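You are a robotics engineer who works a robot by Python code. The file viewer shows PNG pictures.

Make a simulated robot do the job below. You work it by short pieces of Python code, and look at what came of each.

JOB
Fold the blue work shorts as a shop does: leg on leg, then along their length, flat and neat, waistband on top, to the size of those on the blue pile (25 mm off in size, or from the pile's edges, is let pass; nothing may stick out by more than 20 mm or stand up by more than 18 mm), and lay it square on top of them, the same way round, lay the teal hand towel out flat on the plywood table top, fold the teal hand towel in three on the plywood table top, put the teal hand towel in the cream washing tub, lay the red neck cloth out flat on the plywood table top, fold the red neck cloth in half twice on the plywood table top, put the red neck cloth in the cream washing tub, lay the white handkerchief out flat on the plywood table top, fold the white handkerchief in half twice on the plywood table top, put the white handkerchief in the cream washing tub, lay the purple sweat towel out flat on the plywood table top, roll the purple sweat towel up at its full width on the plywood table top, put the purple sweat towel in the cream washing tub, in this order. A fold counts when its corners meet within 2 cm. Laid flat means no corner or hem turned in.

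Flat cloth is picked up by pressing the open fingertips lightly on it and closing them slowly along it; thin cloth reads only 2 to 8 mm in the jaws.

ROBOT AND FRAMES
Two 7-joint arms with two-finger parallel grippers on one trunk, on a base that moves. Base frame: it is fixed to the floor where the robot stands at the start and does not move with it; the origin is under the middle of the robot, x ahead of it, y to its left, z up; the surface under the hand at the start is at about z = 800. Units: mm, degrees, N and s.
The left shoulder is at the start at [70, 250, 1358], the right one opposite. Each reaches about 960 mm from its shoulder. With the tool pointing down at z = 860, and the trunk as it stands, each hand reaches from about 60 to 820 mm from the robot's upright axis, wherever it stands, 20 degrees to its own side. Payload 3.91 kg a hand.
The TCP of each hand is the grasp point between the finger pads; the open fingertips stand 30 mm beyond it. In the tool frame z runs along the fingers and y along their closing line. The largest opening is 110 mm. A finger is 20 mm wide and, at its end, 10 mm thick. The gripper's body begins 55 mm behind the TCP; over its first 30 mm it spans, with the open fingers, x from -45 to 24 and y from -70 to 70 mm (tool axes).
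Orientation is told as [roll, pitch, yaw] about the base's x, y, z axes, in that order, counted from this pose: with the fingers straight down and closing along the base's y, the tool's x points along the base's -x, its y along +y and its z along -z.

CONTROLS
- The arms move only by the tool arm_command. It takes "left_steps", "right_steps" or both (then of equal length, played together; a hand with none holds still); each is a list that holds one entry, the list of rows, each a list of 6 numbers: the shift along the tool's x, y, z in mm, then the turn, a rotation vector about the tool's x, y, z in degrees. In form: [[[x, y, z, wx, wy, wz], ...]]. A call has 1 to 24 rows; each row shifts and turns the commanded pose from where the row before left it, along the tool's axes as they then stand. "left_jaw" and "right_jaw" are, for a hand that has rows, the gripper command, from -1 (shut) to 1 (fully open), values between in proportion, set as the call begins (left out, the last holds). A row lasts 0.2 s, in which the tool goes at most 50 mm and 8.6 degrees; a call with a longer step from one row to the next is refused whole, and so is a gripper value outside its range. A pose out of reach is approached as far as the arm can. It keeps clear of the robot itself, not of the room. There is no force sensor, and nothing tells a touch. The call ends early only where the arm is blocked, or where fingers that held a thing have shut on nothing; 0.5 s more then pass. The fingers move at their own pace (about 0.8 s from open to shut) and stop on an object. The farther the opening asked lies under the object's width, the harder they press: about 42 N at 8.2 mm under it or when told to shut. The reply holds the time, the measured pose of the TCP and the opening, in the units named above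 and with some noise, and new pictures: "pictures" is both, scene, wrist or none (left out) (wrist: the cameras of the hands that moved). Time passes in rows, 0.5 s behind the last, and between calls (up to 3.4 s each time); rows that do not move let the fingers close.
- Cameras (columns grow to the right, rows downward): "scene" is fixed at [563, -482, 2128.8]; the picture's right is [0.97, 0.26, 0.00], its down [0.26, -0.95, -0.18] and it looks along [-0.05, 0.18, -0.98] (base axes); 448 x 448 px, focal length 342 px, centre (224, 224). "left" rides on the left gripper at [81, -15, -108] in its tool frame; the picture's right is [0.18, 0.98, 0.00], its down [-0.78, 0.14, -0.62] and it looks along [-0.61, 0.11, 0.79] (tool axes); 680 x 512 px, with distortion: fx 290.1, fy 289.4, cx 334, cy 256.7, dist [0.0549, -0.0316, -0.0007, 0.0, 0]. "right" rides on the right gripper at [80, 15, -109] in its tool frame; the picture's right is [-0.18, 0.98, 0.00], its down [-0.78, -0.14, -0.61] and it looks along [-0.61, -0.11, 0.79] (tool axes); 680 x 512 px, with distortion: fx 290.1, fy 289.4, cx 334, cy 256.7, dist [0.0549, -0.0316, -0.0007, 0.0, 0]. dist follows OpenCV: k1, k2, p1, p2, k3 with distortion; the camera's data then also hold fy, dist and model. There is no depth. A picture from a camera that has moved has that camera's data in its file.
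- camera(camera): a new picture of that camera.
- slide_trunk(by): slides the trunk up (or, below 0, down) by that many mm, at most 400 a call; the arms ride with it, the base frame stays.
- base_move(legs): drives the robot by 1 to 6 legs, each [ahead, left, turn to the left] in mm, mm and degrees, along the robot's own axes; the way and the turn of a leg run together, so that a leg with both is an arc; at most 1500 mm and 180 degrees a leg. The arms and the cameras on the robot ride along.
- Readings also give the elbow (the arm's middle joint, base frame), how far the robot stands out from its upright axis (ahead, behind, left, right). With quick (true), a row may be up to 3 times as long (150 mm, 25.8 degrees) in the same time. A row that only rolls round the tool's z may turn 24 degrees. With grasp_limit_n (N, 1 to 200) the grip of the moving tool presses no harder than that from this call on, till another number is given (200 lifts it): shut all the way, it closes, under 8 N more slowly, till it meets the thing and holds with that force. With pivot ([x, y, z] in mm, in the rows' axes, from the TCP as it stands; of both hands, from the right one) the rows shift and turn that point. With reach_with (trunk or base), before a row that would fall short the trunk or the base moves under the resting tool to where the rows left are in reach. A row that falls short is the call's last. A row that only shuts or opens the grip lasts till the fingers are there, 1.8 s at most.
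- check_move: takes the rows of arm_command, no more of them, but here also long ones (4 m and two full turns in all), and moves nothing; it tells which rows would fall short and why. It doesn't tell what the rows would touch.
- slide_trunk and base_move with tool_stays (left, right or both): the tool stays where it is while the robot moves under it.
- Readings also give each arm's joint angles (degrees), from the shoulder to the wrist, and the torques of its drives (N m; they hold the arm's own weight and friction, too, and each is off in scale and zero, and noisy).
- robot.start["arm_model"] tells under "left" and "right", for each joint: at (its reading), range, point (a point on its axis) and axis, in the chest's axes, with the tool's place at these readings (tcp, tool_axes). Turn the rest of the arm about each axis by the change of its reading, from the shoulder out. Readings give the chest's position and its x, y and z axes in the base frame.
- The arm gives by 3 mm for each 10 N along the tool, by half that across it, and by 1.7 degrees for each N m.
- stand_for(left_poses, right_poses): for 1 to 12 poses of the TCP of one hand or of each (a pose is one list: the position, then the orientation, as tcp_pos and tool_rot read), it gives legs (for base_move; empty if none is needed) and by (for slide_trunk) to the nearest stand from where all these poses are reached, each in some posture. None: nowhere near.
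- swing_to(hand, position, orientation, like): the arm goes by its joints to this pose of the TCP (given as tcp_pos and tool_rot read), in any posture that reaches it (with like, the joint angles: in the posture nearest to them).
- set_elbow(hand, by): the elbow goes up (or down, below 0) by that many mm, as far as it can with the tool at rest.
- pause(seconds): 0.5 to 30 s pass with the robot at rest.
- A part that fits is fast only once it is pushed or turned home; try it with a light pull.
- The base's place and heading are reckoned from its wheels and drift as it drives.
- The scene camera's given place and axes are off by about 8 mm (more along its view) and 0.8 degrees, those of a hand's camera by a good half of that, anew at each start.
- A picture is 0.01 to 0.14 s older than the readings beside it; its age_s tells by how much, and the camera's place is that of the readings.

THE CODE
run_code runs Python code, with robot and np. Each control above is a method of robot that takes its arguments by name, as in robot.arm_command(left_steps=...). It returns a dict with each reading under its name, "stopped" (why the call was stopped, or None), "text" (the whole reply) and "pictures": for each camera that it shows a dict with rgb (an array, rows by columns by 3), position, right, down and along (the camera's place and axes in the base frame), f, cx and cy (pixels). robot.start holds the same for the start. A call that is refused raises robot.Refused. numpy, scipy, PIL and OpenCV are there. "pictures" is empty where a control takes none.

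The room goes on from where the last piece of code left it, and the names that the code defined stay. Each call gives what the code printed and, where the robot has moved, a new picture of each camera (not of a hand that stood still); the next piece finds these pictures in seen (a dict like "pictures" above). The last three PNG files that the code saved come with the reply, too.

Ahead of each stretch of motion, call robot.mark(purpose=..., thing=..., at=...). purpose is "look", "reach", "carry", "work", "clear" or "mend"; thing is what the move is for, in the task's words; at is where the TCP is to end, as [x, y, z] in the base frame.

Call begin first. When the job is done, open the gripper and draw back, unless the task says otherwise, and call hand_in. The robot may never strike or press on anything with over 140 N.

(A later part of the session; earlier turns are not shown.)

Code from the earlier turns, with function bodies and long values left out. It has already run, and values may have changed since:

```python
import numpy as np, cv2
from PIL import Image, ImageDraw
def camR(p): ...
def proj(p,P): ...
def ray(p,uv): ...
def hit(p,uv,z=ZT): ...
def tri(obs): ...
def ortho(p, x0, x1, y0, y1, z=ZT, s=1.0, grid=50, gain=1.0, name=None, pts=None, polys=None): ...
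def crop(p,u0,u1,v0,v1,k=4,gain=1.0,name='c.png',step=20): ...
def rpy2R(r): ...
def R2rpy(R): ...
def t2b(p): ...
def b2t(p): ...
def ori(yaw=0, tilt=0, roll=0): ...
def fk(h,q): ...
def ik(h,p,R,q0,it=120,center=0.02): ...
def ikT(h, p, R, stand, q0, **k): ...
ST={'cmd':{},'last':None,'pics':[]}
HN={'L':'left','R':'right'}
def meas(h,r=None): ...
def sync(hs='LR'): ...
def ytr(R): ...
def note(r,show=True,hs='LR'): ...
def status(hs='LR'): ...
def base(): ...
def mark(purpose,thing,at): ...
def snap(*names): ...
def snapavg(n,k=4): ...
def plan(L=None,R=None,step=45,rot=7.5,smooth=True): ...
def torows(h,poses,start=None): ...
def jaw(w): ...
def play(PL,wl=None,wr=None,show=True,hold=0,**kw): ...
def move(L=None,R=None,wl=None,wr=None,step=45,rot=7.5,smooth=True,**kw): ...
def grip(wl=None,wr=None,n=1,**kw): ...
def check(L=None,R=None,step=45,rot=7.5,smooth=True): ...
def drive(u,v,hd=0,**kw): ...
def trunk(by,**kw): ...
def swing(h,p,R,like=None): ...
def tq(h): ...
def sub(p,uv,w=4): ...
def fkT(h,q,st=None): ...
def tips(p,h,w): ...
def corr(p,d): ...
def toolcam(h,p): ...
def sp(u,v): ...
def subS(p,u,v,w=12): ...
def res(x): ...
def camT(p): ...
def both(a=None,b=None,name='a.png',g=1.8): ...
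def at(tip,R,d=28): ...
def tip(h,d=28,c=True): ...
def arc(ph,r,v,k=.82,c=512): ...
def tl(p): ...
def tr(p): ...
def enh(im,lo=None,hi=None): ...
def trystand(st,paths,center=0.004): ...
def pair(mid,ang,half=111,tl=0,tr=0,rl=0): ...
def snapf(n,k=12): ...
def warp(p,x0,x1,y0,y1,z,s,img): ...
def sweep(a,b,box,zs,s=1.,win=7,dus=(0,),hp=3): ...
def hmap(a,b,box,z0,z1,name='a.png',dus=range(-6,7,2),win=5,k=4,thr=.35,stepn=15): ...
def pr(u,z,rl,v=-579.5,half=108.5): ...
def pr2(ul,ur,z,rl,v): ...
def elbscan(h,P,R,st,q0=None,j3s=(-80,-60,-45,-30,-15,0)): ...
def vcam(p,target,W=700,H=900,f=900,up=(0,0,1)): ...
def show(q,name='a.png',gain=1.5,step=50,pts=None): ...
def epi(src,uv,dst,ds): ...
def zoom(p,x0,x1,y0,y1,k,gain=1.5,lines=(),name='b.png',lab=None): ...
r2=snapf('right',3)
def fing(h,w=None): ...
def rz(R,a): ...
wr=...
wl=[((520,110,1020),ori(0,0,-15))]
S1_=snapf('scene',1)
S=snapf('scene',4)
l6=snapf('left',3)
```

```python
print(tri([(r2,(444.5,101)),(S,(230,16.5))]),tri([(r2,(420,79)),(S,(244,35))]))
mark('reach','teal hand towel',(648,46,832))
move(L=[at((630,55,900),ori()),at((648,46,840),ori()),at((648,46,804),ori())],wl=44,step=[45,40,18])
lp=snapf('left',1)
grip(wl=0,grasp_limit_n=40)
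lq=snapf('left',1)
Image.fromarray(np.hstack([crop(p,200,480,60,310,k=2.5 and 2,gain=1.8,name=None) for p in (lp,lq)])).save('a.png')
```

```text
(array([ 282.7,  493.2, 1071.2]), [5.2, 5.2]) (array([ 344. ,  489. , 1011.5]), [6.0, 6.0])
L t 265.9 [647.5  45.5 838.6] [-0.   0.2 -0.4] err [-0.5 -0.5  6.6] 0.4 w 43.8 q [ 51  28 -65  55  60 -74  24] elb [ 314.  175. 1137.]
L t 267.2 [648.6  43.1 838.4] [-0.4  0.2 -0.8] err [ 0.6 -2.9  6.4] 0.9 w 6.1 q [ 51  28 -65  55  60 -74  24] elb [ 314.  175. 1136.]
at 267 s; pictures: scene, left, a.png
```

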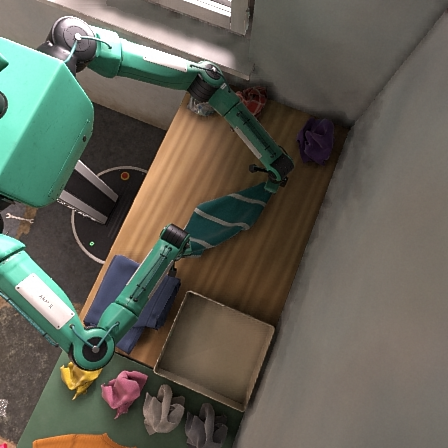

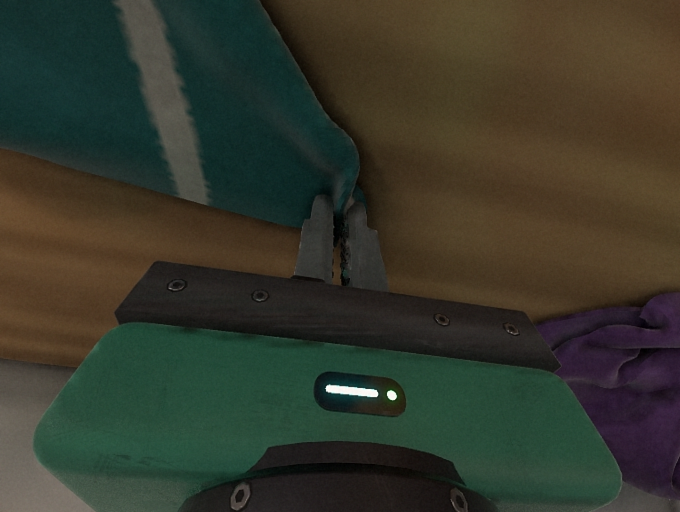

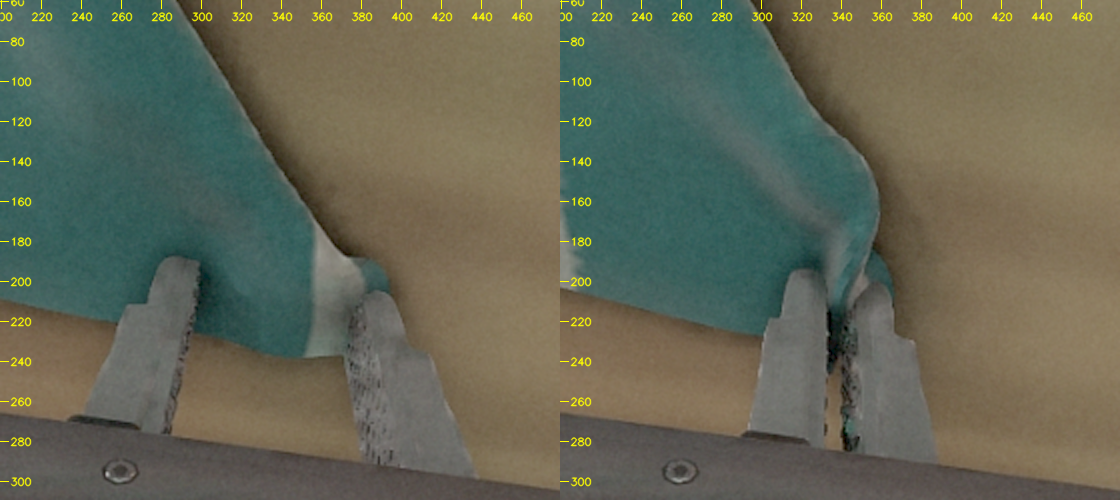

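```python
print(tip('R'),tip('L'))
RL=ori(-10,0,-15);RR=ori(120,-10,10)
wl=[at((630,45,880),ori()),at((520,75,1030),ori(-5,0,-10)),at((390,85,1125),RL)]
wr=[at((415,-362,895),RR),at((375,-352,925),RR),at((335,-338,955),RR)]
for a,b_ in zip(wl,wr): print(np.linalg.norm(a[0]+28*a[1][:,2]-b_[0]-28*b_[1][:,2]).round())
trystand(base(),{'L':wl,'R':wr})
mark('work','teal hand towel',wl[-1][0])
move(L=wl,R=wr,step=42)
S=snapf('scene',2);r8=snapf('right',1)
crop(S,150,290,120,270,k=6,gain=1.5,name='b.png')
```

```text
[ 418.3 -376.6  892.8] [648.  46. 804.]
461.0
463.0
459.0
stand [ -42.4 -244.     0.2 1356.2]
   L [630.  45. 908.] [ 55  34 -68  69  63 -81  31] 0.0 0.0 elb [ 309.  217. 1166.]
   L [ 520.   80. 1058.] [ 58  57 -64 101  81 -86  34] 0.0 0.0 elb [ 226.  334. 1241.]
   L [ 391.   92. 1152.] [ 60  76 -60 124  97 -86  36] 0.0 0.0 elb [ 128.  391. 1309.]
   R [ 417. -355.  922.] [  70   27 -105  104   68  -86  -38] 0.0 0.0 elb [ 371. -656. 1229.]
   R [ 377. -345.  952.] [  72   27 -106  112   69  -89  -31] 0.0 0.0 elb [ 375. -656. 1241.]
   R [ 337. -331.  982.] [  75   25 -107  119   72  -90  -23] 0.0 0.0 elb [ 386. -643. 1259.]
L t 270.7 [ 389.4   91.6 1152.3] [-10.2   0.2 -15. ] err [-1.9 -0.5  0.3] 0.2 w 5.8 q [ 48  75 -46 125  95 -89  36] elb [ 122.  387. 1288.]
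R t 270.7 [ 335.5 -331.   982.1] [119.8 -10.   10. ] err [-1.2  0.4 -0.1] 0.3 w 2.9 q [  74   25 -105  120   71  -92  -22] elb [ 380. -648. 1247.]
at 271 s; pictures: scene, right, left, b.png
```

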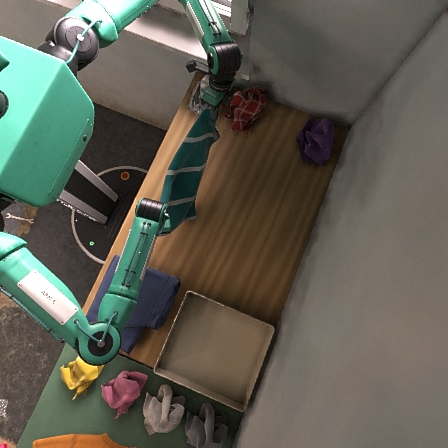

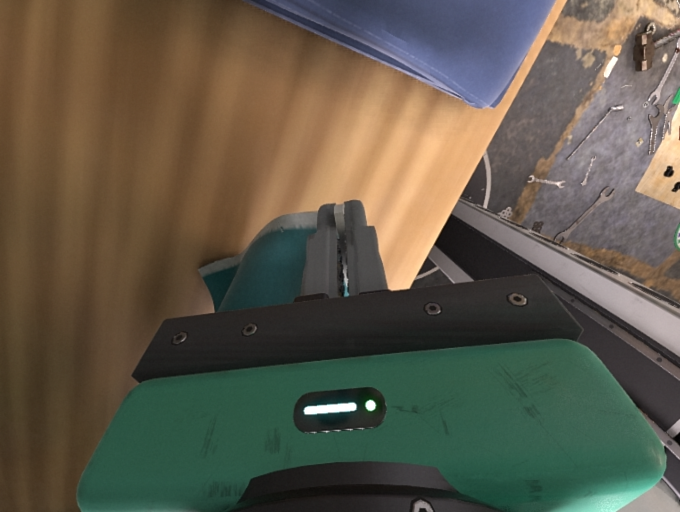

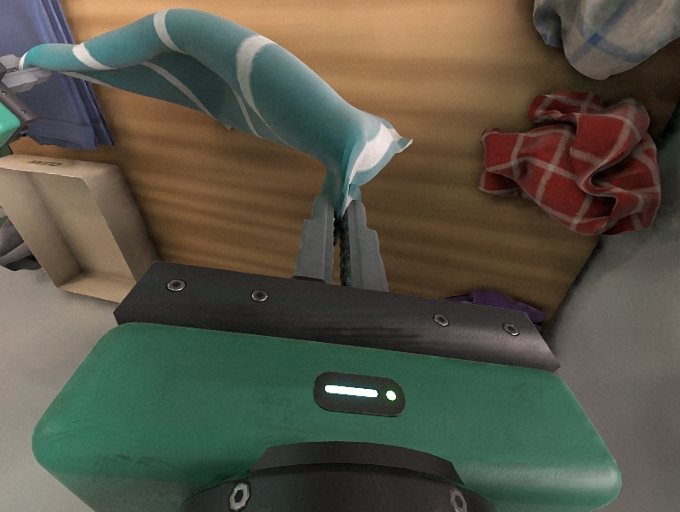

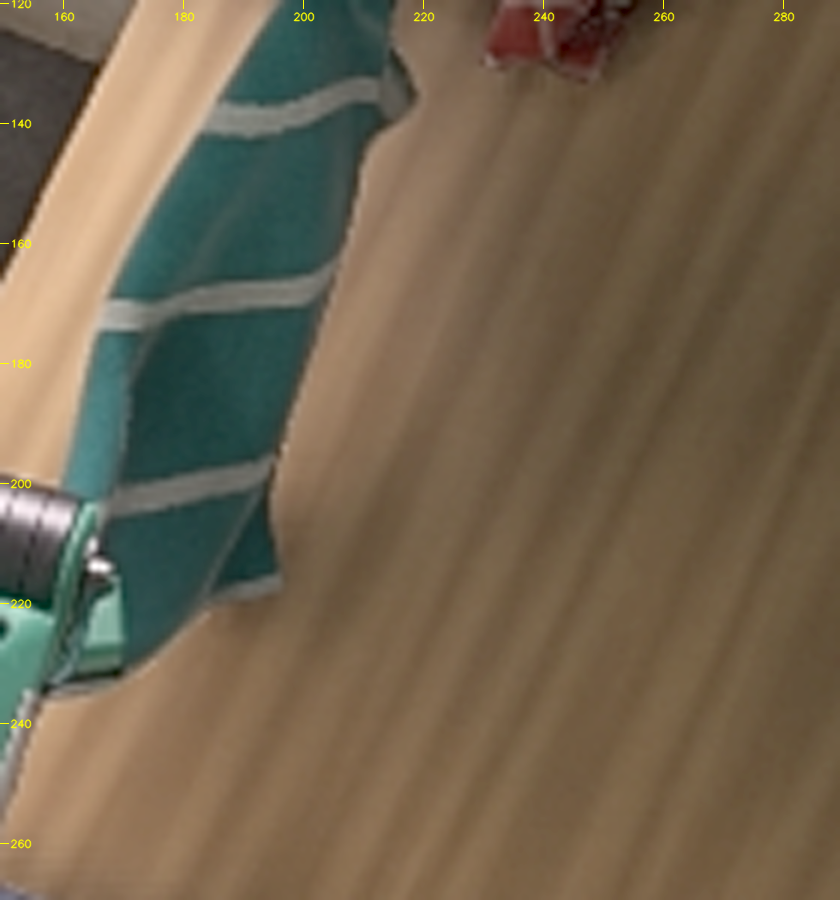

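```python
wl=[at((450,80,1060),ori(-8,0,-10)),at((590,55,945),ori(-10,5,-5)),at((715,0,828),ori(-20,12,0))]
wr=[at((352,-343,935),RR),at((395,-358,905),RR),at((440,-372,875),ori(110,-10,10))]
for a,b_ in zip(wl,wr): print(np.linalg.norm(a[0]+28*a[1][:,2]-b_[0]-28*b_[1][:,2]).round())
mark('work','teal hand towel',wl[-1][0])
move(L=wl,R=wr,step=42)
S=snapf('scene',4)
ortho(S,250,860,-460,250,z=805,s=1.5,gain=1.4,name='a.png')
```

```text
452.0
458.0
465.0
L t 274.5 [709.3   0.4 854.9] [-20.3  12.   -0.1] err [-0.2 -1.6 -0.5] 0.3 w 5.8 q [ 54  23 -64  50  58 -64   4] elb [ 334.  143. 1142.]
R t 274.5 [ 442.7 -366.4  901.9] [110.2  -9.8   9.8] err [-0.1 -0.7 -0.3] 0.3 w 2.9 q [  70   27 -105   98   70  -83  -34] elb [ 366. -659. 1223.]
at 275 s; pictures: scene, right, left, a.png
```

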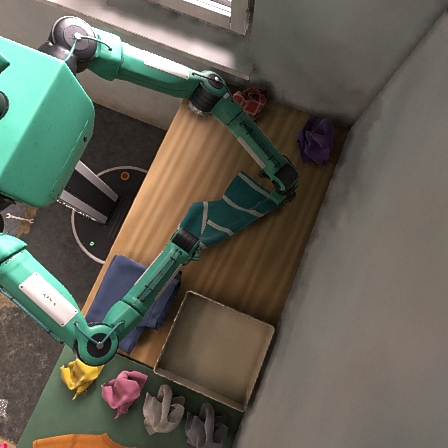

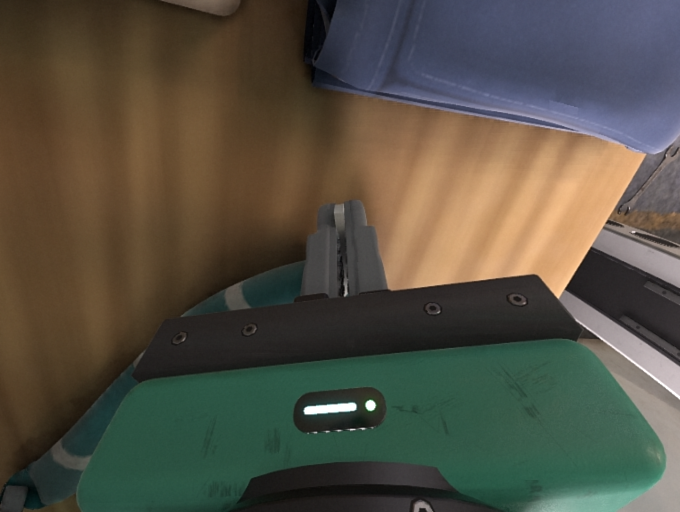

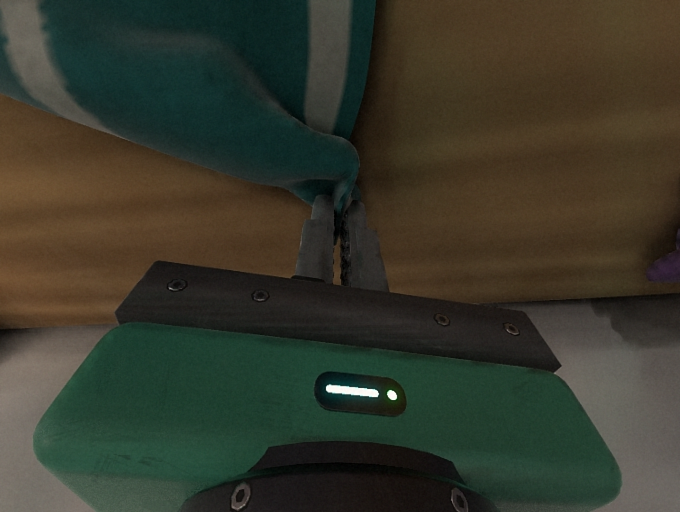

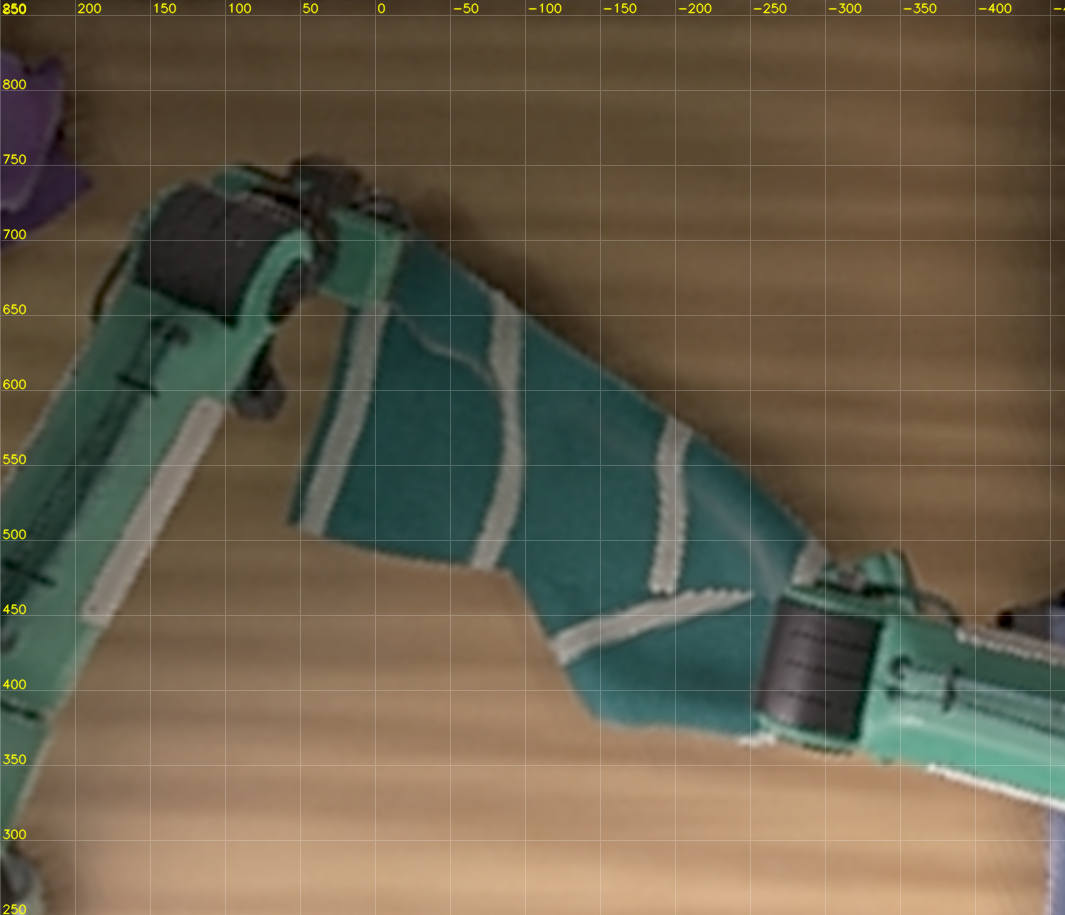

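```python
mark('clear','teal hand towel',(690,5,900))
grip(wl=44)
mark('reach','teal hand towel',(518,19,832))
move(L=[at((690,5,875),ori(-18,8,0)),at((540,17,880),ori(-12,0,0)),at((518,19,850),ori(-12,0,0))],step=45)
l7=snapf('left',3)
ortho(l7,440,620,-90,120,z=808,s=4,gain=1.7,name='a.png',grid=20,pts=[(518,19)])
```

```text
L t 275.8 [708.1   1.9 855.2] [-20.2  11.9  -0.1] err [-1.4 -0.  -0.2] 0.3 w 43.8 q [ 54  23 -64  51  58 -64   4] elb [ 334.  145. 1142.]
L t 277.5 [516.3  18.8 877.7] [-12.2  -0.1   0.2] err [-1.7 -0.2 -0.3] 0.3 w 43.8 q [ 43  43 -66  92  57 -81  33] elb [ 243.  262. 1139.]
at 277 s; pictures: scene, left, a.png
```

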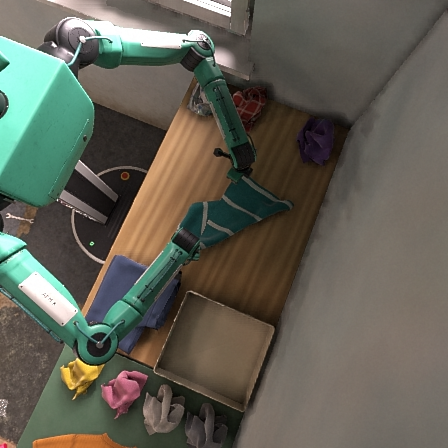

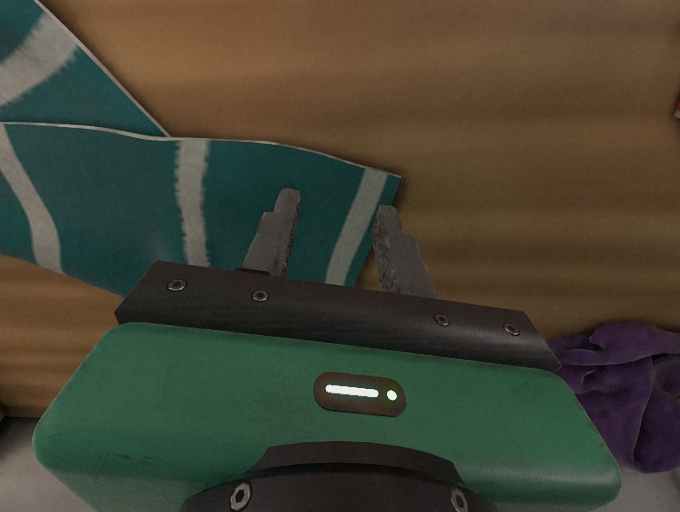

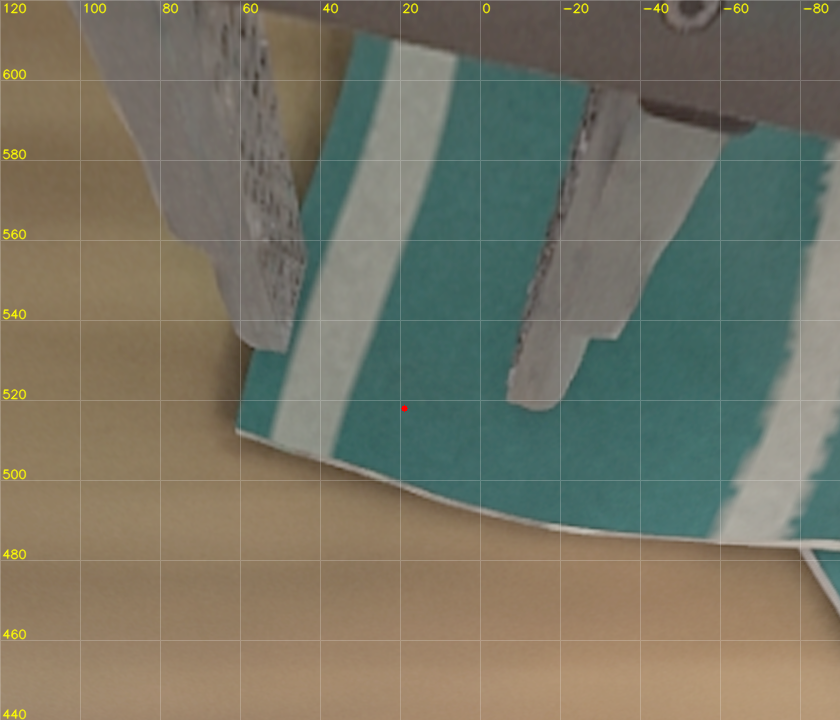

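```python
Ra=ori(-17,0,0)
move(L=[at((515,24.5,820),Ra),at((515,24.5,803),Ra)],step=[35,14])
grip(wl=0,grasp_limit_n=40)
if ST['last']['left_width']>2:
    wl=[at((520,24,870),Ra),at((580,25,1020),ori(-8,0,0)),at((660,25,1130),ori(0,0,0))]
    wr=[at((455,-370,905),ori(108,-8,8)),at((560,-372,1020),ori(98,-4,-5)),at((660,-372,1130),ori(90,0,-15))]
    mark('work','teal hand towel',wl[-1][0])
    move(L=wl,R=wr,step=[30,42,36])
    l8=snapf('left',1);r8=snapf('right',1);S=snapf('scene',2)
    crop(S,190,320,130,290,k=6,gain=1.5,name='b.png')
```

```text
L t 278.6 [513.3  24.8 836.4] [-17.    0.1  -0.1] err [-1.7  0.3  5.4] 0.1 w 43.8 q [ 41  41 -68  87  55 -76  26] elb [ 238.  255. 1127.]
L t 280.3 [513.9  23.5 836.2] [-17.2   0.2  -0.1] err [-1.1 -1.   5.2] 0.3 w 4.2 q [ 41  41 -68  87  55 -76  26] elb [ 238.  254. 1126.]
L t 283.7 [ 658.5   24.  1157.8] [-0.1 -0.   0.1] err [-1.5 -1.  -0.2] 0.1 w 3.8 q [  71   34  -58   77   69 -106   35] elb [ 351.  216. 1255.]
R t 283.7 [ 651.7 -373.1 1157. ] [ 89.9  -0.1 -15.2] err [-1.1 -1.1 -0. ] 0.2 w 2.9 q [ 88  30 -88  88  75 -82 -31] elb [ 383. -677. 1342.]
at 284 s; pictures: scene, right, left, b.png
```

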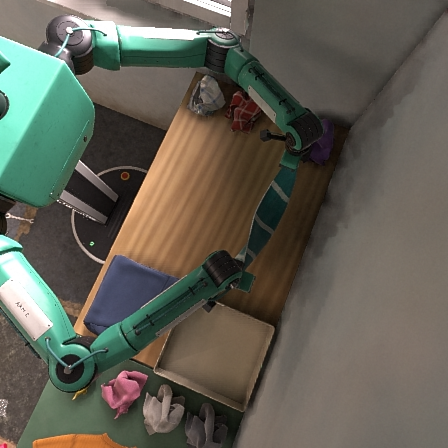

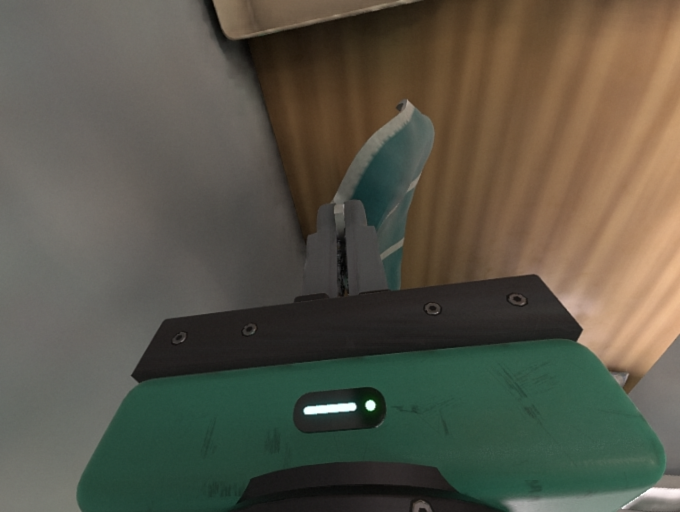

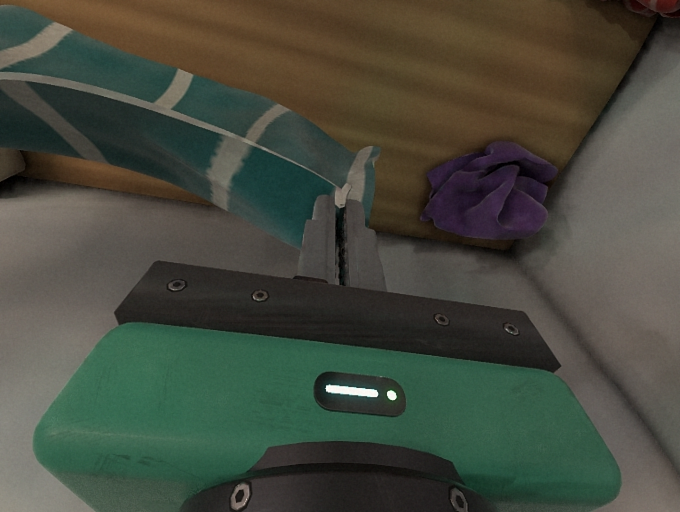

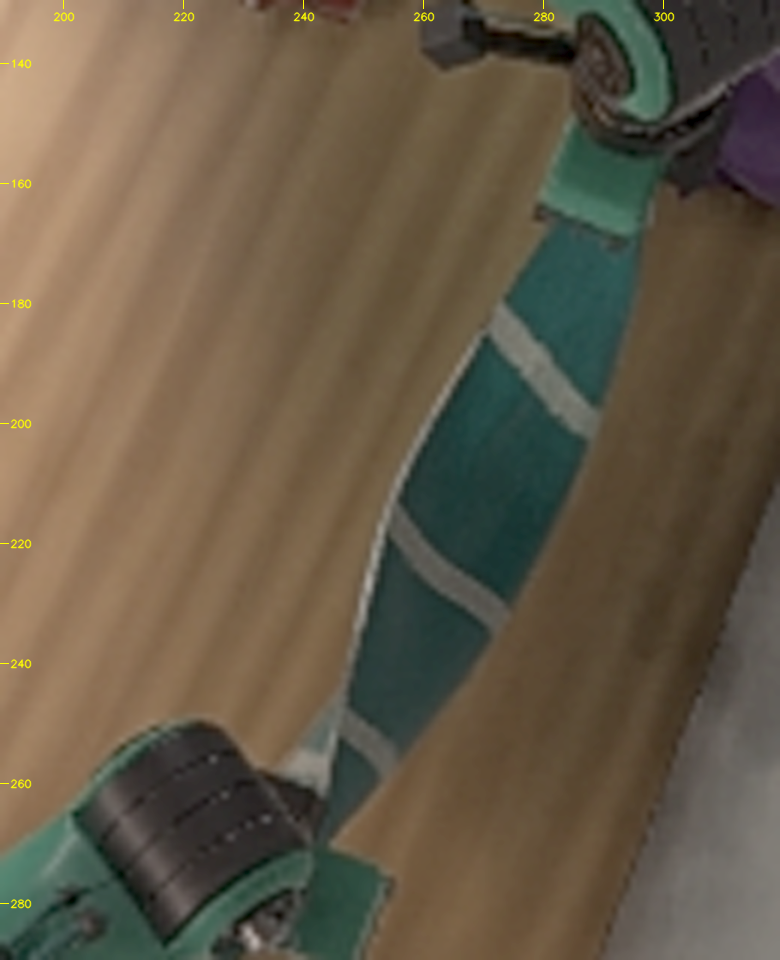

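```python
vL,vR=35,-374
mark('work','teal hand towel',(300,vL,836))
move(L=[at((700,vL,1105),ori(0,5,0))],R=[at((700,vR,1105),ori(90,0,-18))],step=14)
prof=[(665,1090,5,-18),(600,1030,10,-22),(500,935,12,-28),(400,850,10,-32),(335,822,6,-34),(300,815,4,-35)]
wl=[at((u,vL,z),ori(0,t,0)) for u,z,t,r in prof]
wr=[at((u+6,vR,z+2),ori(90,0,r)) for u,z,t,r in prof]
move(L=wl,R=wr,step=[40,45,45,45,40,25])
S=snapf('scene',4);l8=snapf('left',2);r8=snapf('right',2)
ortho(S,200,700,-460,160,z=805,s=1.6,gain=1.4,name='a.png')
```

```text
L t 285.6 [ 696.3   34.8 1132.5] [0.  4.9 0.1] err [-1.2 -0.2 -0.4] 0.1 w 3.8 q [ 70  33 -58  71  64 -99  31] elb [ 355.  206. 1250.]
R t 285.6 [ 690.1 -375.7 1131.4] [ 90.1  -0.1 -17.9] err [-1.2 -1.7 -0.2] 0.2 w 2.9 q [ 86  27 -90  81  72 -77 -35] elb [ 389. -661. 1331.]
L t 288.9 [296.6  35.3 843.4] [-0.3  4.   0. ] err [-1.4  0.3  0.5] 0.3 w 3.8 q [ 22  60 -71 122  37 -71  64] elb [ 113.  342. 1159.]
R t 288.9 [ 289.6 -374.3  839.4] [ 90.   -0.  -34.8] err [-0.3 -0.3 -0.5] 0.2 w 2.9 q [  45   36 -116  122   -5  -85   21] elb [ 257. -717. 1116.]
at 289 s; pictures: scene, right, left, a.png
```

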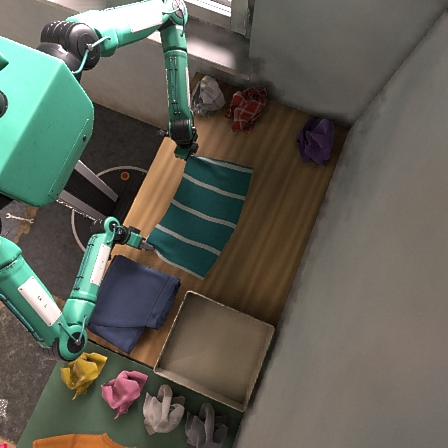

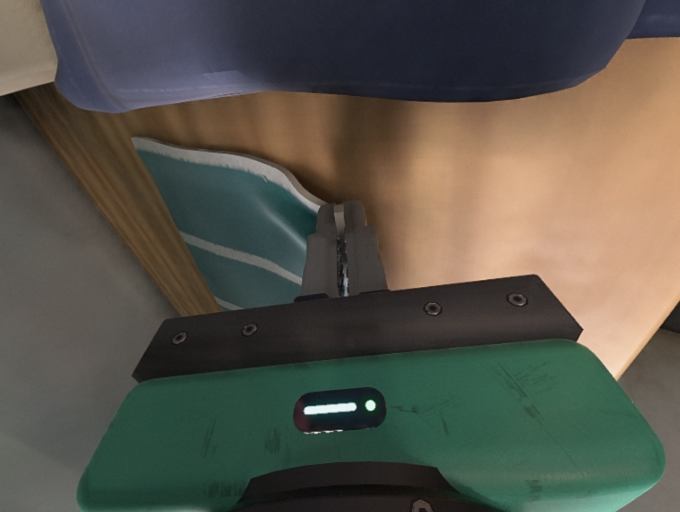

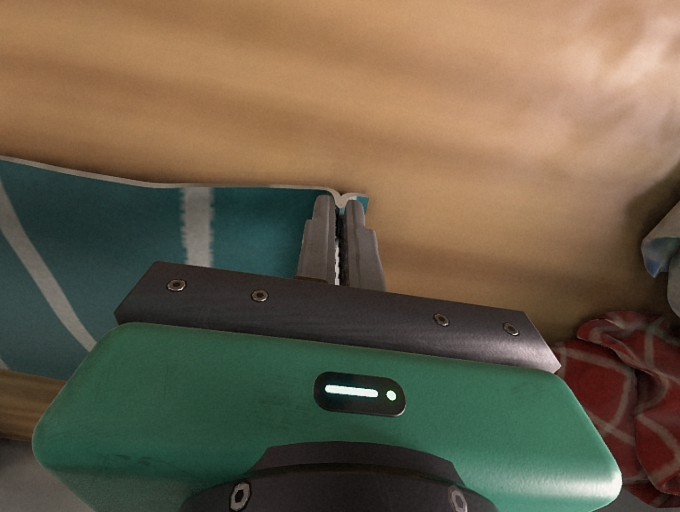

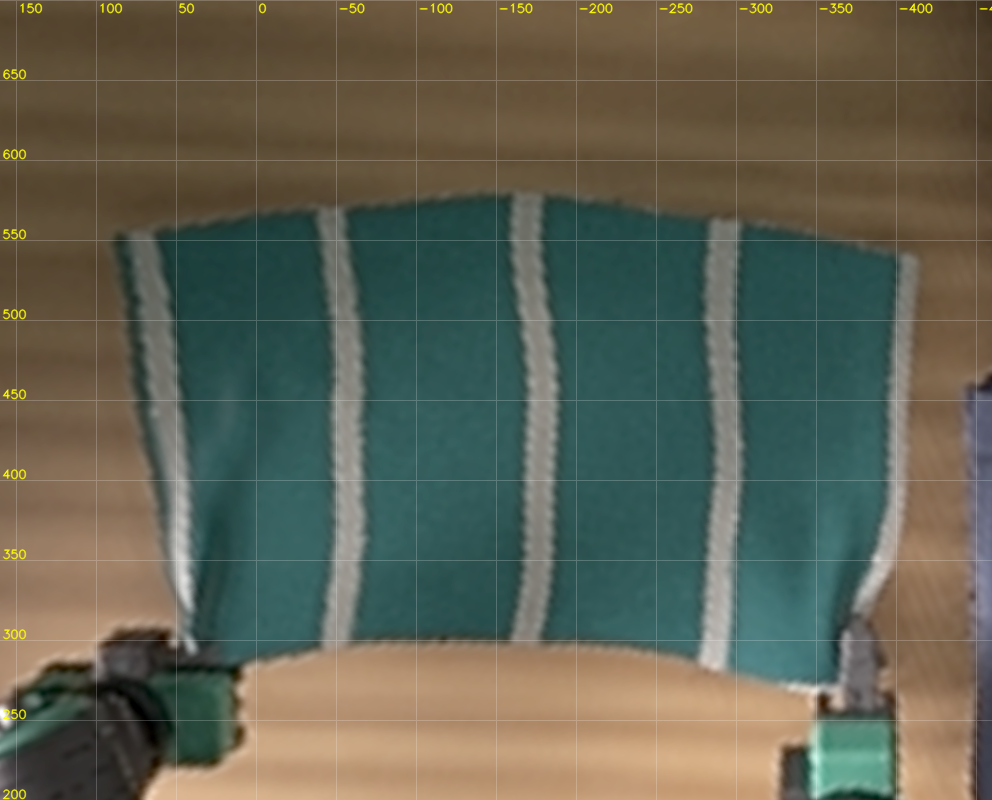

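```python
mark('work','teal hand towel',(297,-398,838))
move(L=[at((300,41,811),ori(0,2,0))],R=[at((314,-398,815),ori(90,0,-35))],step=10)
S=snapf('scene',4)
ortho(S,200,700,-460,160,z=805,s=1.6,gain=1.4,name='a.png')
```

```text
L t 290.0 [297.4  40.4 839.6] [-0.2  2.  -0.2] err [-1.6 -0.6  0.6] 0.3 w 3.8 q [ 23  60 -70 120  40 -71  63] elb [ 115.  342. 1160.]
R t 290.0 [ 296.4 -398.3  836.6] [ 89.9   0.2 -35.1] err [-1.5 -0.3 -1.3] 0.2 w 2.9 q [  46   40 -116  122   -6  -81   21] elb [ 249. -738. 1129.]
at 290 s; pictures: scene, right, left, a.png
```

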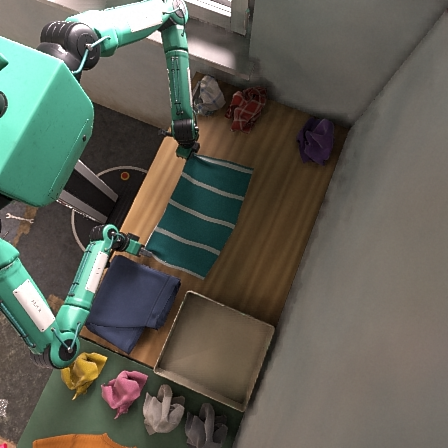

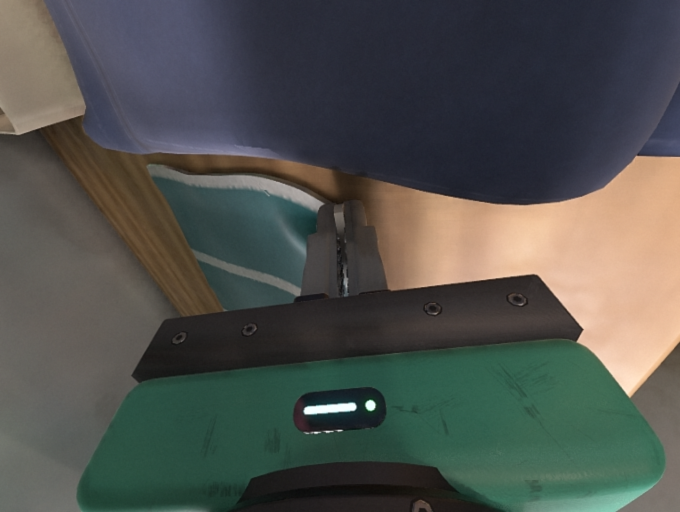

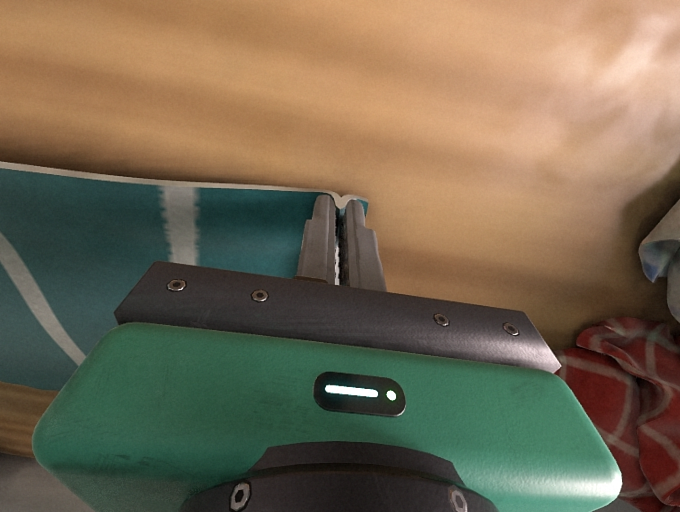

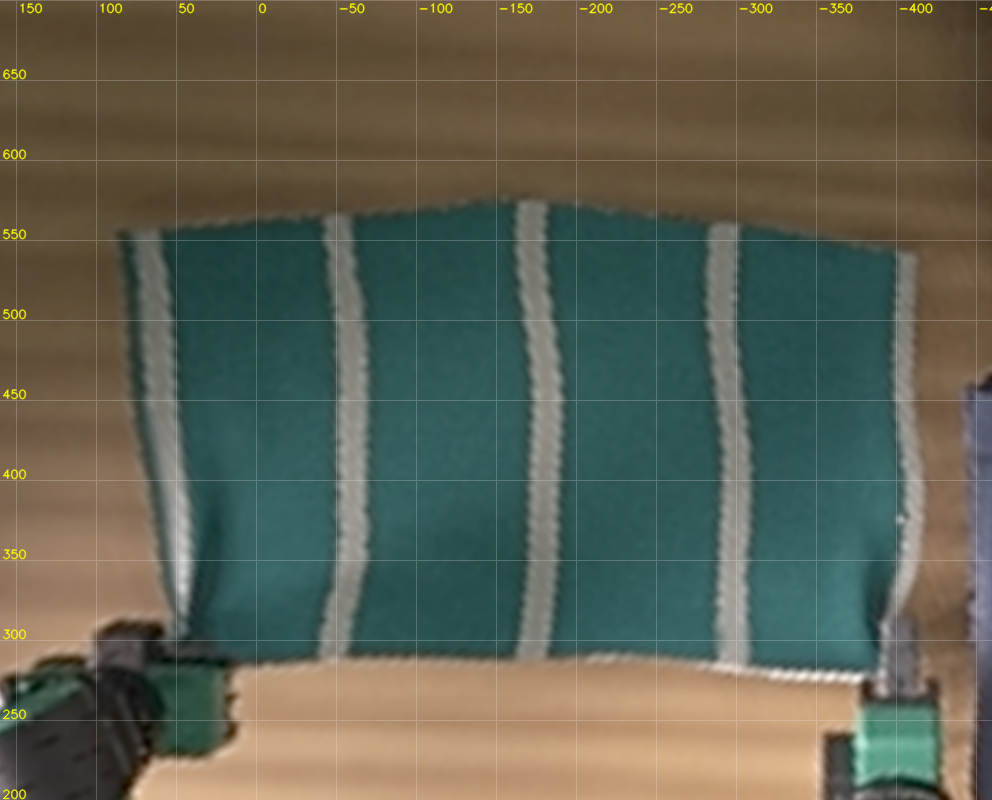

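```python
mark('clear','teal hand towel',(300,58,900))
RR=ori(90,0,-35)
play({'L':[at((300,v,808.5),ori(0,0,0)) for v in (44,52,58)],'R':[at((312,-398,819),RR),at((310,-398,820),RR),at((302,-398,826),RR)]},wl=44,wr=26)
move(L=[at((300,58,835),ori()),at((300,56,875),ori())],R=[at((278,-396,850),RR),at((290,-380,930),ori(75,0,-15))],step=40,rot=8.4)
S=snapf('scene',6);l8=snapf('left',3);r8=snapf('right',3)
ortho(S,200,700,-460,160,z=805,s=1.6,gain=1.4,name='a.png')
```

```text
L t 291.7 [298.5  57.7 836.6] [-0.2  0.2  0.1] err [-1.5 -0.3  0.1] 0.3 w 44.2 q [ 23  62 -70 118  43 -70  60] elb [ 113.  348. 1169.]
R t 291.7 [ 284.6 -398.2  847.6] [ 89.9   0.1 -35. ] err [-1.3 -0.2 -1.3] 0.1 w 25.9 q [  46   40 -117  124   -7  -84   21] elb [ 249. -739. 1130.]
L t 293.0 [299.   55.8 903.1] [-0.2  0.2  0.1] err [-1.  -0.2  0.1] 0.3 w 44.2 q [ 26  66 -67 127  48 -76  62] elb [ 113.  361. 1196.]
R t 293.0 [ 281.7 -378.   956.7] [ 74.6   0.3 -14.9] err [-1.3  0.2 -0.3] 0.4 w 25.9 q [ 52  39 -98 136  32 -96  24] elb [ 276. -734. 1156.]
at 293 s; pictures: scene, right, left, a.png
```

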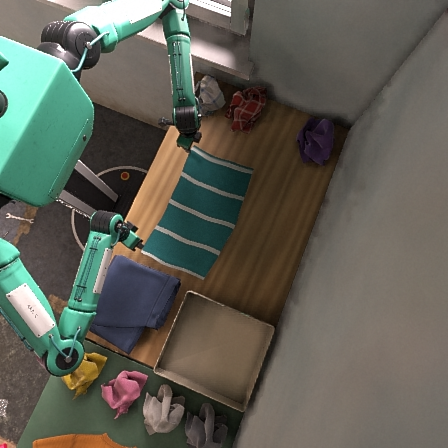

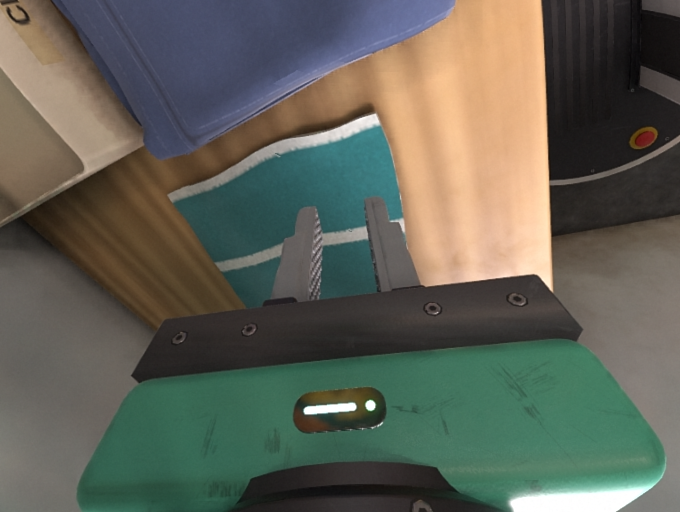

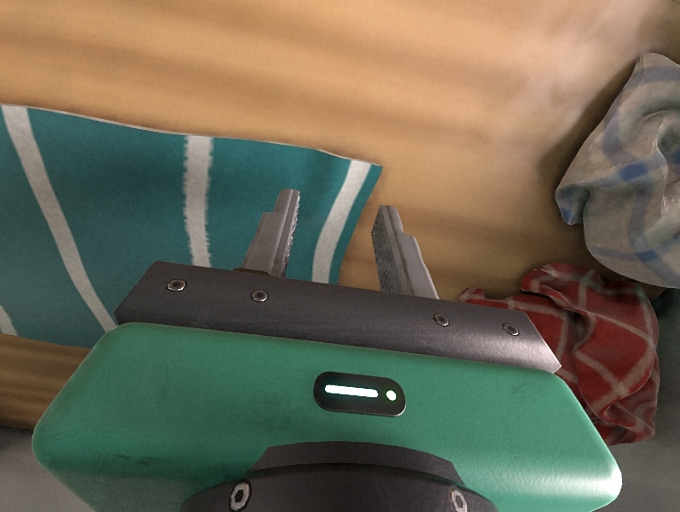

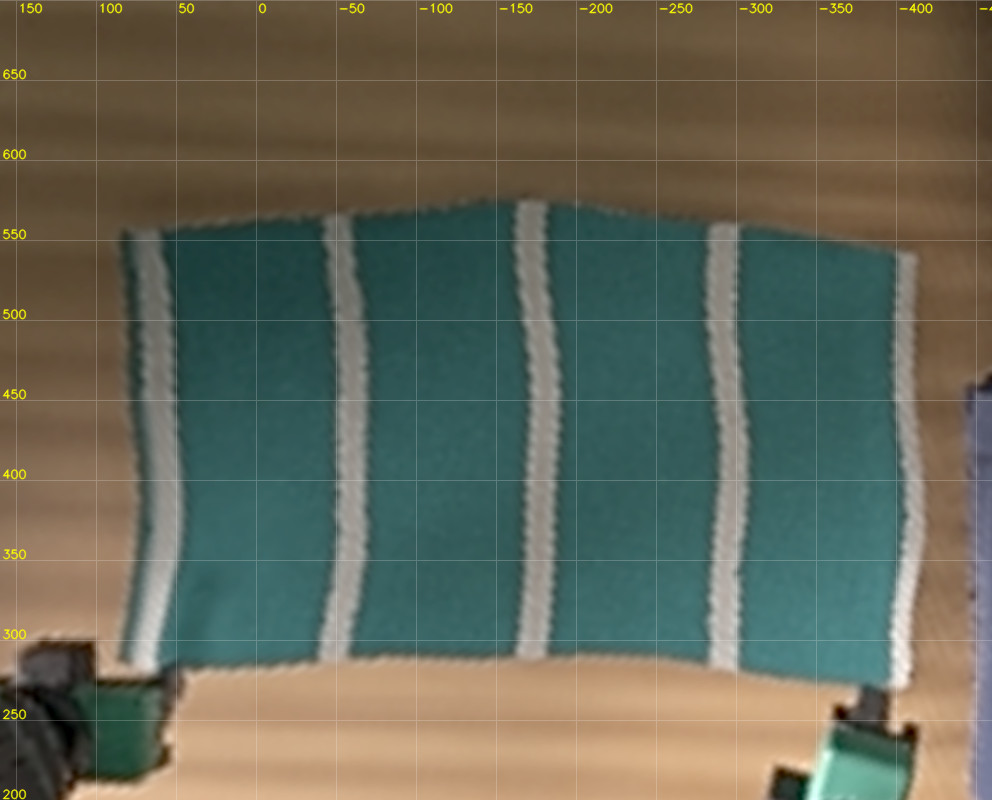

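```python
def qs(st,h,poses,q0=None):
    q=np.array(ST['last'][HN[h]+'_joint angles'] if q0 is None else q0,float);out=[]
    for P,R in poses:
        q,e,a,pts=ikT(HN[h],P,R,st,q,center=0.004);out.append((q.copy(),e,a,pts))
    return out
def rate(st,paths,q0={}):
    s=''
    for h,ps in paths.items():
        o=qs(st,h,ps,q0.get(h));Q=np.array([x[0] for x in o]);E=np.array([x[3][3] for x in o])
        s+=' | %s e%.0f j2 %d..%d j4 %d..%d j6 %d j7 %d..%d elb v%d..%d u%d..%d z%d'%(h,max(x[1] for x in o),Q[:,1].min(),Q[:,1].max(),Q[:,3].min(),Q[:,3].max(),np.abs(Q[:,5]).max(),Q[:,6].min(),Q[:,6].max(),E[:,1].min(),E[:,1].max(),E[:,0].min(),E[:,0].max(),E[:,2].min())
    print(st,s)
P1={'L':[at((299,50,805),ori()),at((300,-80,930),ori(0,0,15)),at((303,-225,830),ori(0,0,35))],'R':[at((541,50,805),ori()),at((546,-80,930),ori(0,0,15)),at((552,-225,830),ori(0,0,35))]}
for st in [(-42,-244,25,1280),(-42,-200,25,1300),(-42,-200,35,1300),(-20,-244,35,1300),(-20,-244,45,1356),(-42,-180,30,1356),(0,-280,45,1356)]: rate(st,P1)
P2={'L':[at((530,-378,805),ori()),at((540,-240,930),ori(0,0,-15)),at((550,-75,835),ori(0,0,-35))],'R':[at((285,-378,805),ori()),at((295,-240,930),ori(0,0,-15)),at((303,-75,835),ori(0,0,-35))]}
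P2b={'R':P2['L'],'L':P2['R']}
for st in [(-42,-244,-10,1356),(-42,-244,-20,1356),(-42,-244,-10,1300),(-42,-200,-20,1356)]: rate(st,P2)
print()
for st in [(-20,-244,35,1300),(-20,-400,35,1356),(0,-480,45,1356),(-42,-400,20,1356)]: rate(st,P2b)
```

```text
(-42, -244, 25, 1280)  | L e0 j2 -22..36 j4 84..117 j6 107 j7 47..90 elb v0..313 u39..285 z1046 | R e0 j2 3..55 j4 58..102 j6 85 j7 57..81 elb v-673..-302 u388..476 z1063
(-42, -200, 25, 1300)  | L e14 j2 -23..30 j4 75..113 j6 115 j7 51..86 elb v18..329 u57..256 z1044 | R e0 j2 9..59 j4 65..101 j6 85 j7 50..79 elb v-654..-303 u372..463 z1066
(-42, -200, 35, 1300)  | L e78 j2 -23..20 j4 71..106 j6 115 j7 45..78 elb v47..304 u30..209 z1039 | R e0 j2 23..74 j4 76..109 j6 85 j7 52..84 elb v-645..-312 u420..493 z1067
(-20, -244, 35, 1300)  | L e20 j2 -23..27 j4 80..113 j6 115 j7 42..79 elb v19..286 u14..221 z1047 | R e0 j2 17..69 j4 72..109 j6 85 j7 64..88 elb v-671..-314 u448..521 z1062
(-20, -244, 45, 1356)  | L e29 j2 -23..15 j4 68..103 j6 115 j7 32..64 elb v-32..234 u-18..127 z1030 | R e0 j2 27..77 j4 75..111 j6 79 j7 68..91 elb v-622..-310 u499..538 z1101
(-42, -180, 30, 1356)  | L e56 j2 -23..22 j4 61..104 j6 115 j7 46..77 elb v13..307 u36..206 z1047 | R e0 j2 16..64 j4 67..103 j6 80 j7 42..78 elb v-630..-299 u383..458 z1097
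(0, -280, 45, 1356)  | L e0 j2 -22..20 j4 76..107 j6 114 j7 29..65 elb v-17..217 u-26..150 z1070 | R e0 j2 22..72 j4 71..110 j6 80 j7 81..94 elb v-649..-312 u514..557 z1095
(-42, -244, -10, 1356)  | L e0 j2 4..49 j4 63..95 j6 81 j7 23..65 elb v-52..256 u264..366 z1090 | R e116 j2 -23..30 j4 49..111 j6 115 j7 70..98 elb v-719..-366 u148..331 z1062
(-42, -244, -20, 1356)  | L e0 j2 16..63 j4 74..104 j6 82 j7 23..72 elb v-35..270 u302..404 z1085 | R e192 j2 -23..21 j4 46..105 j6 115 j7 63..90 elb v-702..-392 u108..283 z1033
(-42, -244, -10, 1300)  | L e0 j2 6..54 j4 70..100 j6 86 j7 29..69 elb v-38..276 u270..386 z1056 | R e105 j2 -23..31 j4 58..118 j6 115 j7 74..103 elb v-730..-376 u171..363 z1031
(-42, -200, -20, 1356)  | L e0 j2 10..59 j4 67..101 j6 81 j7 30..71 elb v-36..294 u313..408 z1088 | R e115 j2 -23..27 j4 53..107 j6 115 j7 60..89 elb v-690..-357 u92..276 z1047

(-20, -244, 35, 1300)  | R e0 j2 18..76 j4 69..115 j6 102 j7 79..92 elb v-686..-290 u454..537 z1158 | L e0 j2 -22..25 j4 81..110 j6 99 j7 33..71 elb v-44..274 u8..159 z979
(-20, -400, 35, 1356)  | R e24 j2 -12..51 j4 19..101 j6 97 j7 71..93 elb v-724..-281 u401..546 z1145 | L e0 j2 -2..34 j4 90..113 j6 93 j7 8..59 elb v-63..150 u-41..89 z1019
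(0, -480, 45, 1356)  | R e31 j2 -6..53 j4 21..103 j6 97 j7 76..100 elb v-727..-309 u431..586 z1144 | L e0 j2 1..27 j4 76..109 j6 92 j7 -5..50 elb v-100..56 u-53..38 z1025
(-42, -400, 20, 1356)  | R e148 j2 -23..32 j4 3..87 j6 97 j7 61..81 elb v-715..-337 u348..468 z1107 | L e0 j2 6..50 j4 97..120 j6 92 j7 11..68 elb v-37..193 u-14..138 z1025
at 293 s; pictures: none, as the robot has not moved
```

```python
P1={'L':[at((299,62,805),ori()),at((300,-75,890),ori(0,0,8)),at((304,-195,818),ori(0,0,18))],'R':[at((541,62,805),ori()),at((546,-75,890),ori(0,0,8)),at((550,-195,818),ori(0,0,18))]}
for st in [(-42,-244,25,1356),(-42,-244,30,1356),(-20,-230,25,1356),(-20,-244,30,1356),(-20,-220,20,1356)]: rate(st,P1)
P2={'L':[at((529,-387,805),ori()),at((540,-240,890),ori(0,0,-8)),at((548,-110,825),ori(0,0,-18))],'R':[at((285,-387,805),ori()),at((295,-240,890),ori(0,0,-8)),at((303,-110,825),ori(0,0,-18))]}
P2b={'R':P2['L'],'L':P2['R']}
for st in [(-42,-244,0,1356),(-20,-230,0,1356),(-20,-230,-10,1356)]: rate(st,P2)
for st in [(-20,-230,25,1356),(-20,-300,25,1356),(-20,-350,25,1356)]: rate(st,P2b)
```

```text
(-42, -244, 25, 1356)  | L e0 j2 -4..34 j4 88..110 j6 99 j7 41..76 elb v88..294 u18..204 z1089 | R e0 j2 -3..42 j4 42..91 j6 81 j7 66..77 elb v-592..-265 u398..450 z1113
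(-42, -244, 30, 1356)  | L e0 j2 -8..29 j4 85..106 j6 99 j7 38..72 elb v81..280 u6..181 z1085 | R e0 j2 4..48 j4 51..95 j6 80 j7 69..80 elb v-595..-277 u422..467 z1110
(-20, -230, 25, 1356)  | L e0 j2 -5..35 j4 90..112 j6 100 j7 44..79 elb v94..308 u30..222 z1083 | R e0 j2 0..44 j4 51..95 j6 82 j7 68..80 elb v-597..-279 u420..467 z1105
(-20, -244, 30, 1356)  | L e0 j2 -7..31 j4 88..110 j6 100 j7 40..75 elb v87..286 u10..196 z1082 | R e0 j2 5..49 j4 55..98 j6 81 j7 72..83 elb v-601..-285 u441..486 z1102
(-20, -220, 20, 1356)  | L e0 j2 -3..39 j4 91..115 j6 100 j7 48..83 elb v99..327 u49..246 z1083 | R e0 j2 -5..39 j4 46..92 j6 82 j7 65..77 elb v-591..-270 u400..449 z1107
(-42, -244, 0, 1356)  | L e0 j2 -10..31 j4 48..81 j6 82 j7 40..59 elb v-87..199 u279..338 z1107 | R e0 j2 -9..40 j4 78..117 j6 101 j7 76..96 elb v-739..-405 u188..324 z1084
(-20, -230, 0, 1356)  | L e0 j2 -11..32 j4 51..84 j6 82 j7 44..62 elb v-76..217 u295..357 z1101 | R e0 j2 -7..43 j4 83..120 j6 102 j7 77..98 elb v-740..-405 u194..344 z1089
(-20, -230, -10, 1356)  | L e0 j2 1..44 j4 63..93 j6 82 j7 49..68 elb v-52..237 u324..390 z1086 | R e0 j2 -15..34 j4 77..115 j6 102 j7 70..91 elb v-728..-408 u149..295 z1070
(-20, -230, 25, 1356)  | R e0 j2 18..62 j4 73..103 j6 90 j7 70..83 elb v-689..-389 u403..489 z1149 | L e0 j2 -19..24 j4 75..106 j6 94 j7 53..71 elb v-44..254 u83..166 z1020
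(-20, -300, 25, 1356)  | R e0 j2 8..53 j4 60..101 j6 90 j7 74..85 elb v-714..-385 u420..491 z1150 | L e0 j2 -9..32 j4 85..111 j6 94 j7 47..69 elb v-43..228 u56..149 z1014
(-20, -350, 25, 1356)  | R e0 j2 0..47 j4 47..99 j6 91 j7 76..85 elb v-725..-378 u430..495 z1135 | L e0 j2 -3..37 j4 92..114 j6 93 j7 41..68 elb v-45..203 u36..140 z1014
at 293 s; pictures: none, as the robot has not moved
```

```python
mark('reach','teal hand towel',(299,62,870))
b=base();drive(b[0],b[1],25,tool_stays='left')
mark('reach','teal hand towel',(541,62,870))
move(L=[at((299,59,860),ori()),at((299,62,842),ori())],R=[at((470,-110,905),ori(45,0,0)),at((541,62,842),ori())],wl=36,wr=36,rot=8.4)
l8=snapf('left',3);r8=snapf('right',3)
a=ortho(l8,250,350,0,130,z=807,s=5,gain=1.6,grid=10,pts=[(299,62)]);b_=ortho(r8,500,600,0,130,z=805,s=5,gain=1.6,grid=10,pts=[(541,62)])
Image.fromarray(np.hstack([a,b_])).save('a.png')
```

```text
L t 296.9 [298.7  56.4 902.8] [-0.2 -0.   0. ] err [0. 0. 0.] 0.0 w 44.2 q [ 40  36 -73 112  48 -90  45] elb [  22.  305. 1107.]
R t 296.9 [ 307.6 -229.2  956.2] [ 99.5   0.3 -15.1] err [0. 0. 0.] 0.0 w 25.9 q [ 52  39 -98 136  32 -96  24] elb [ 451. -555. 1155.]
base [ -46.8 -246.6   24.9 1356.5]
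L t 300.1 [299.   62.  870.5] [-0.2 -0.   0. ] err [-0.  -0.   0.5] 0.2 w 35.8 q [ 39  36 -74 108  46 -86  43] elb [  16.  300. 1099.]
R t 300.1 [541.   61.6 870. ] [-0.  -0.3  0.1] err [-0.  -0.4 -0. ] 0.3 w 35.8 q [ 54  -1 -69  50  50 -82  72] elb [ 411. -283. 1129.]
at 300 s; pictures: scene, right, left, a.png
```

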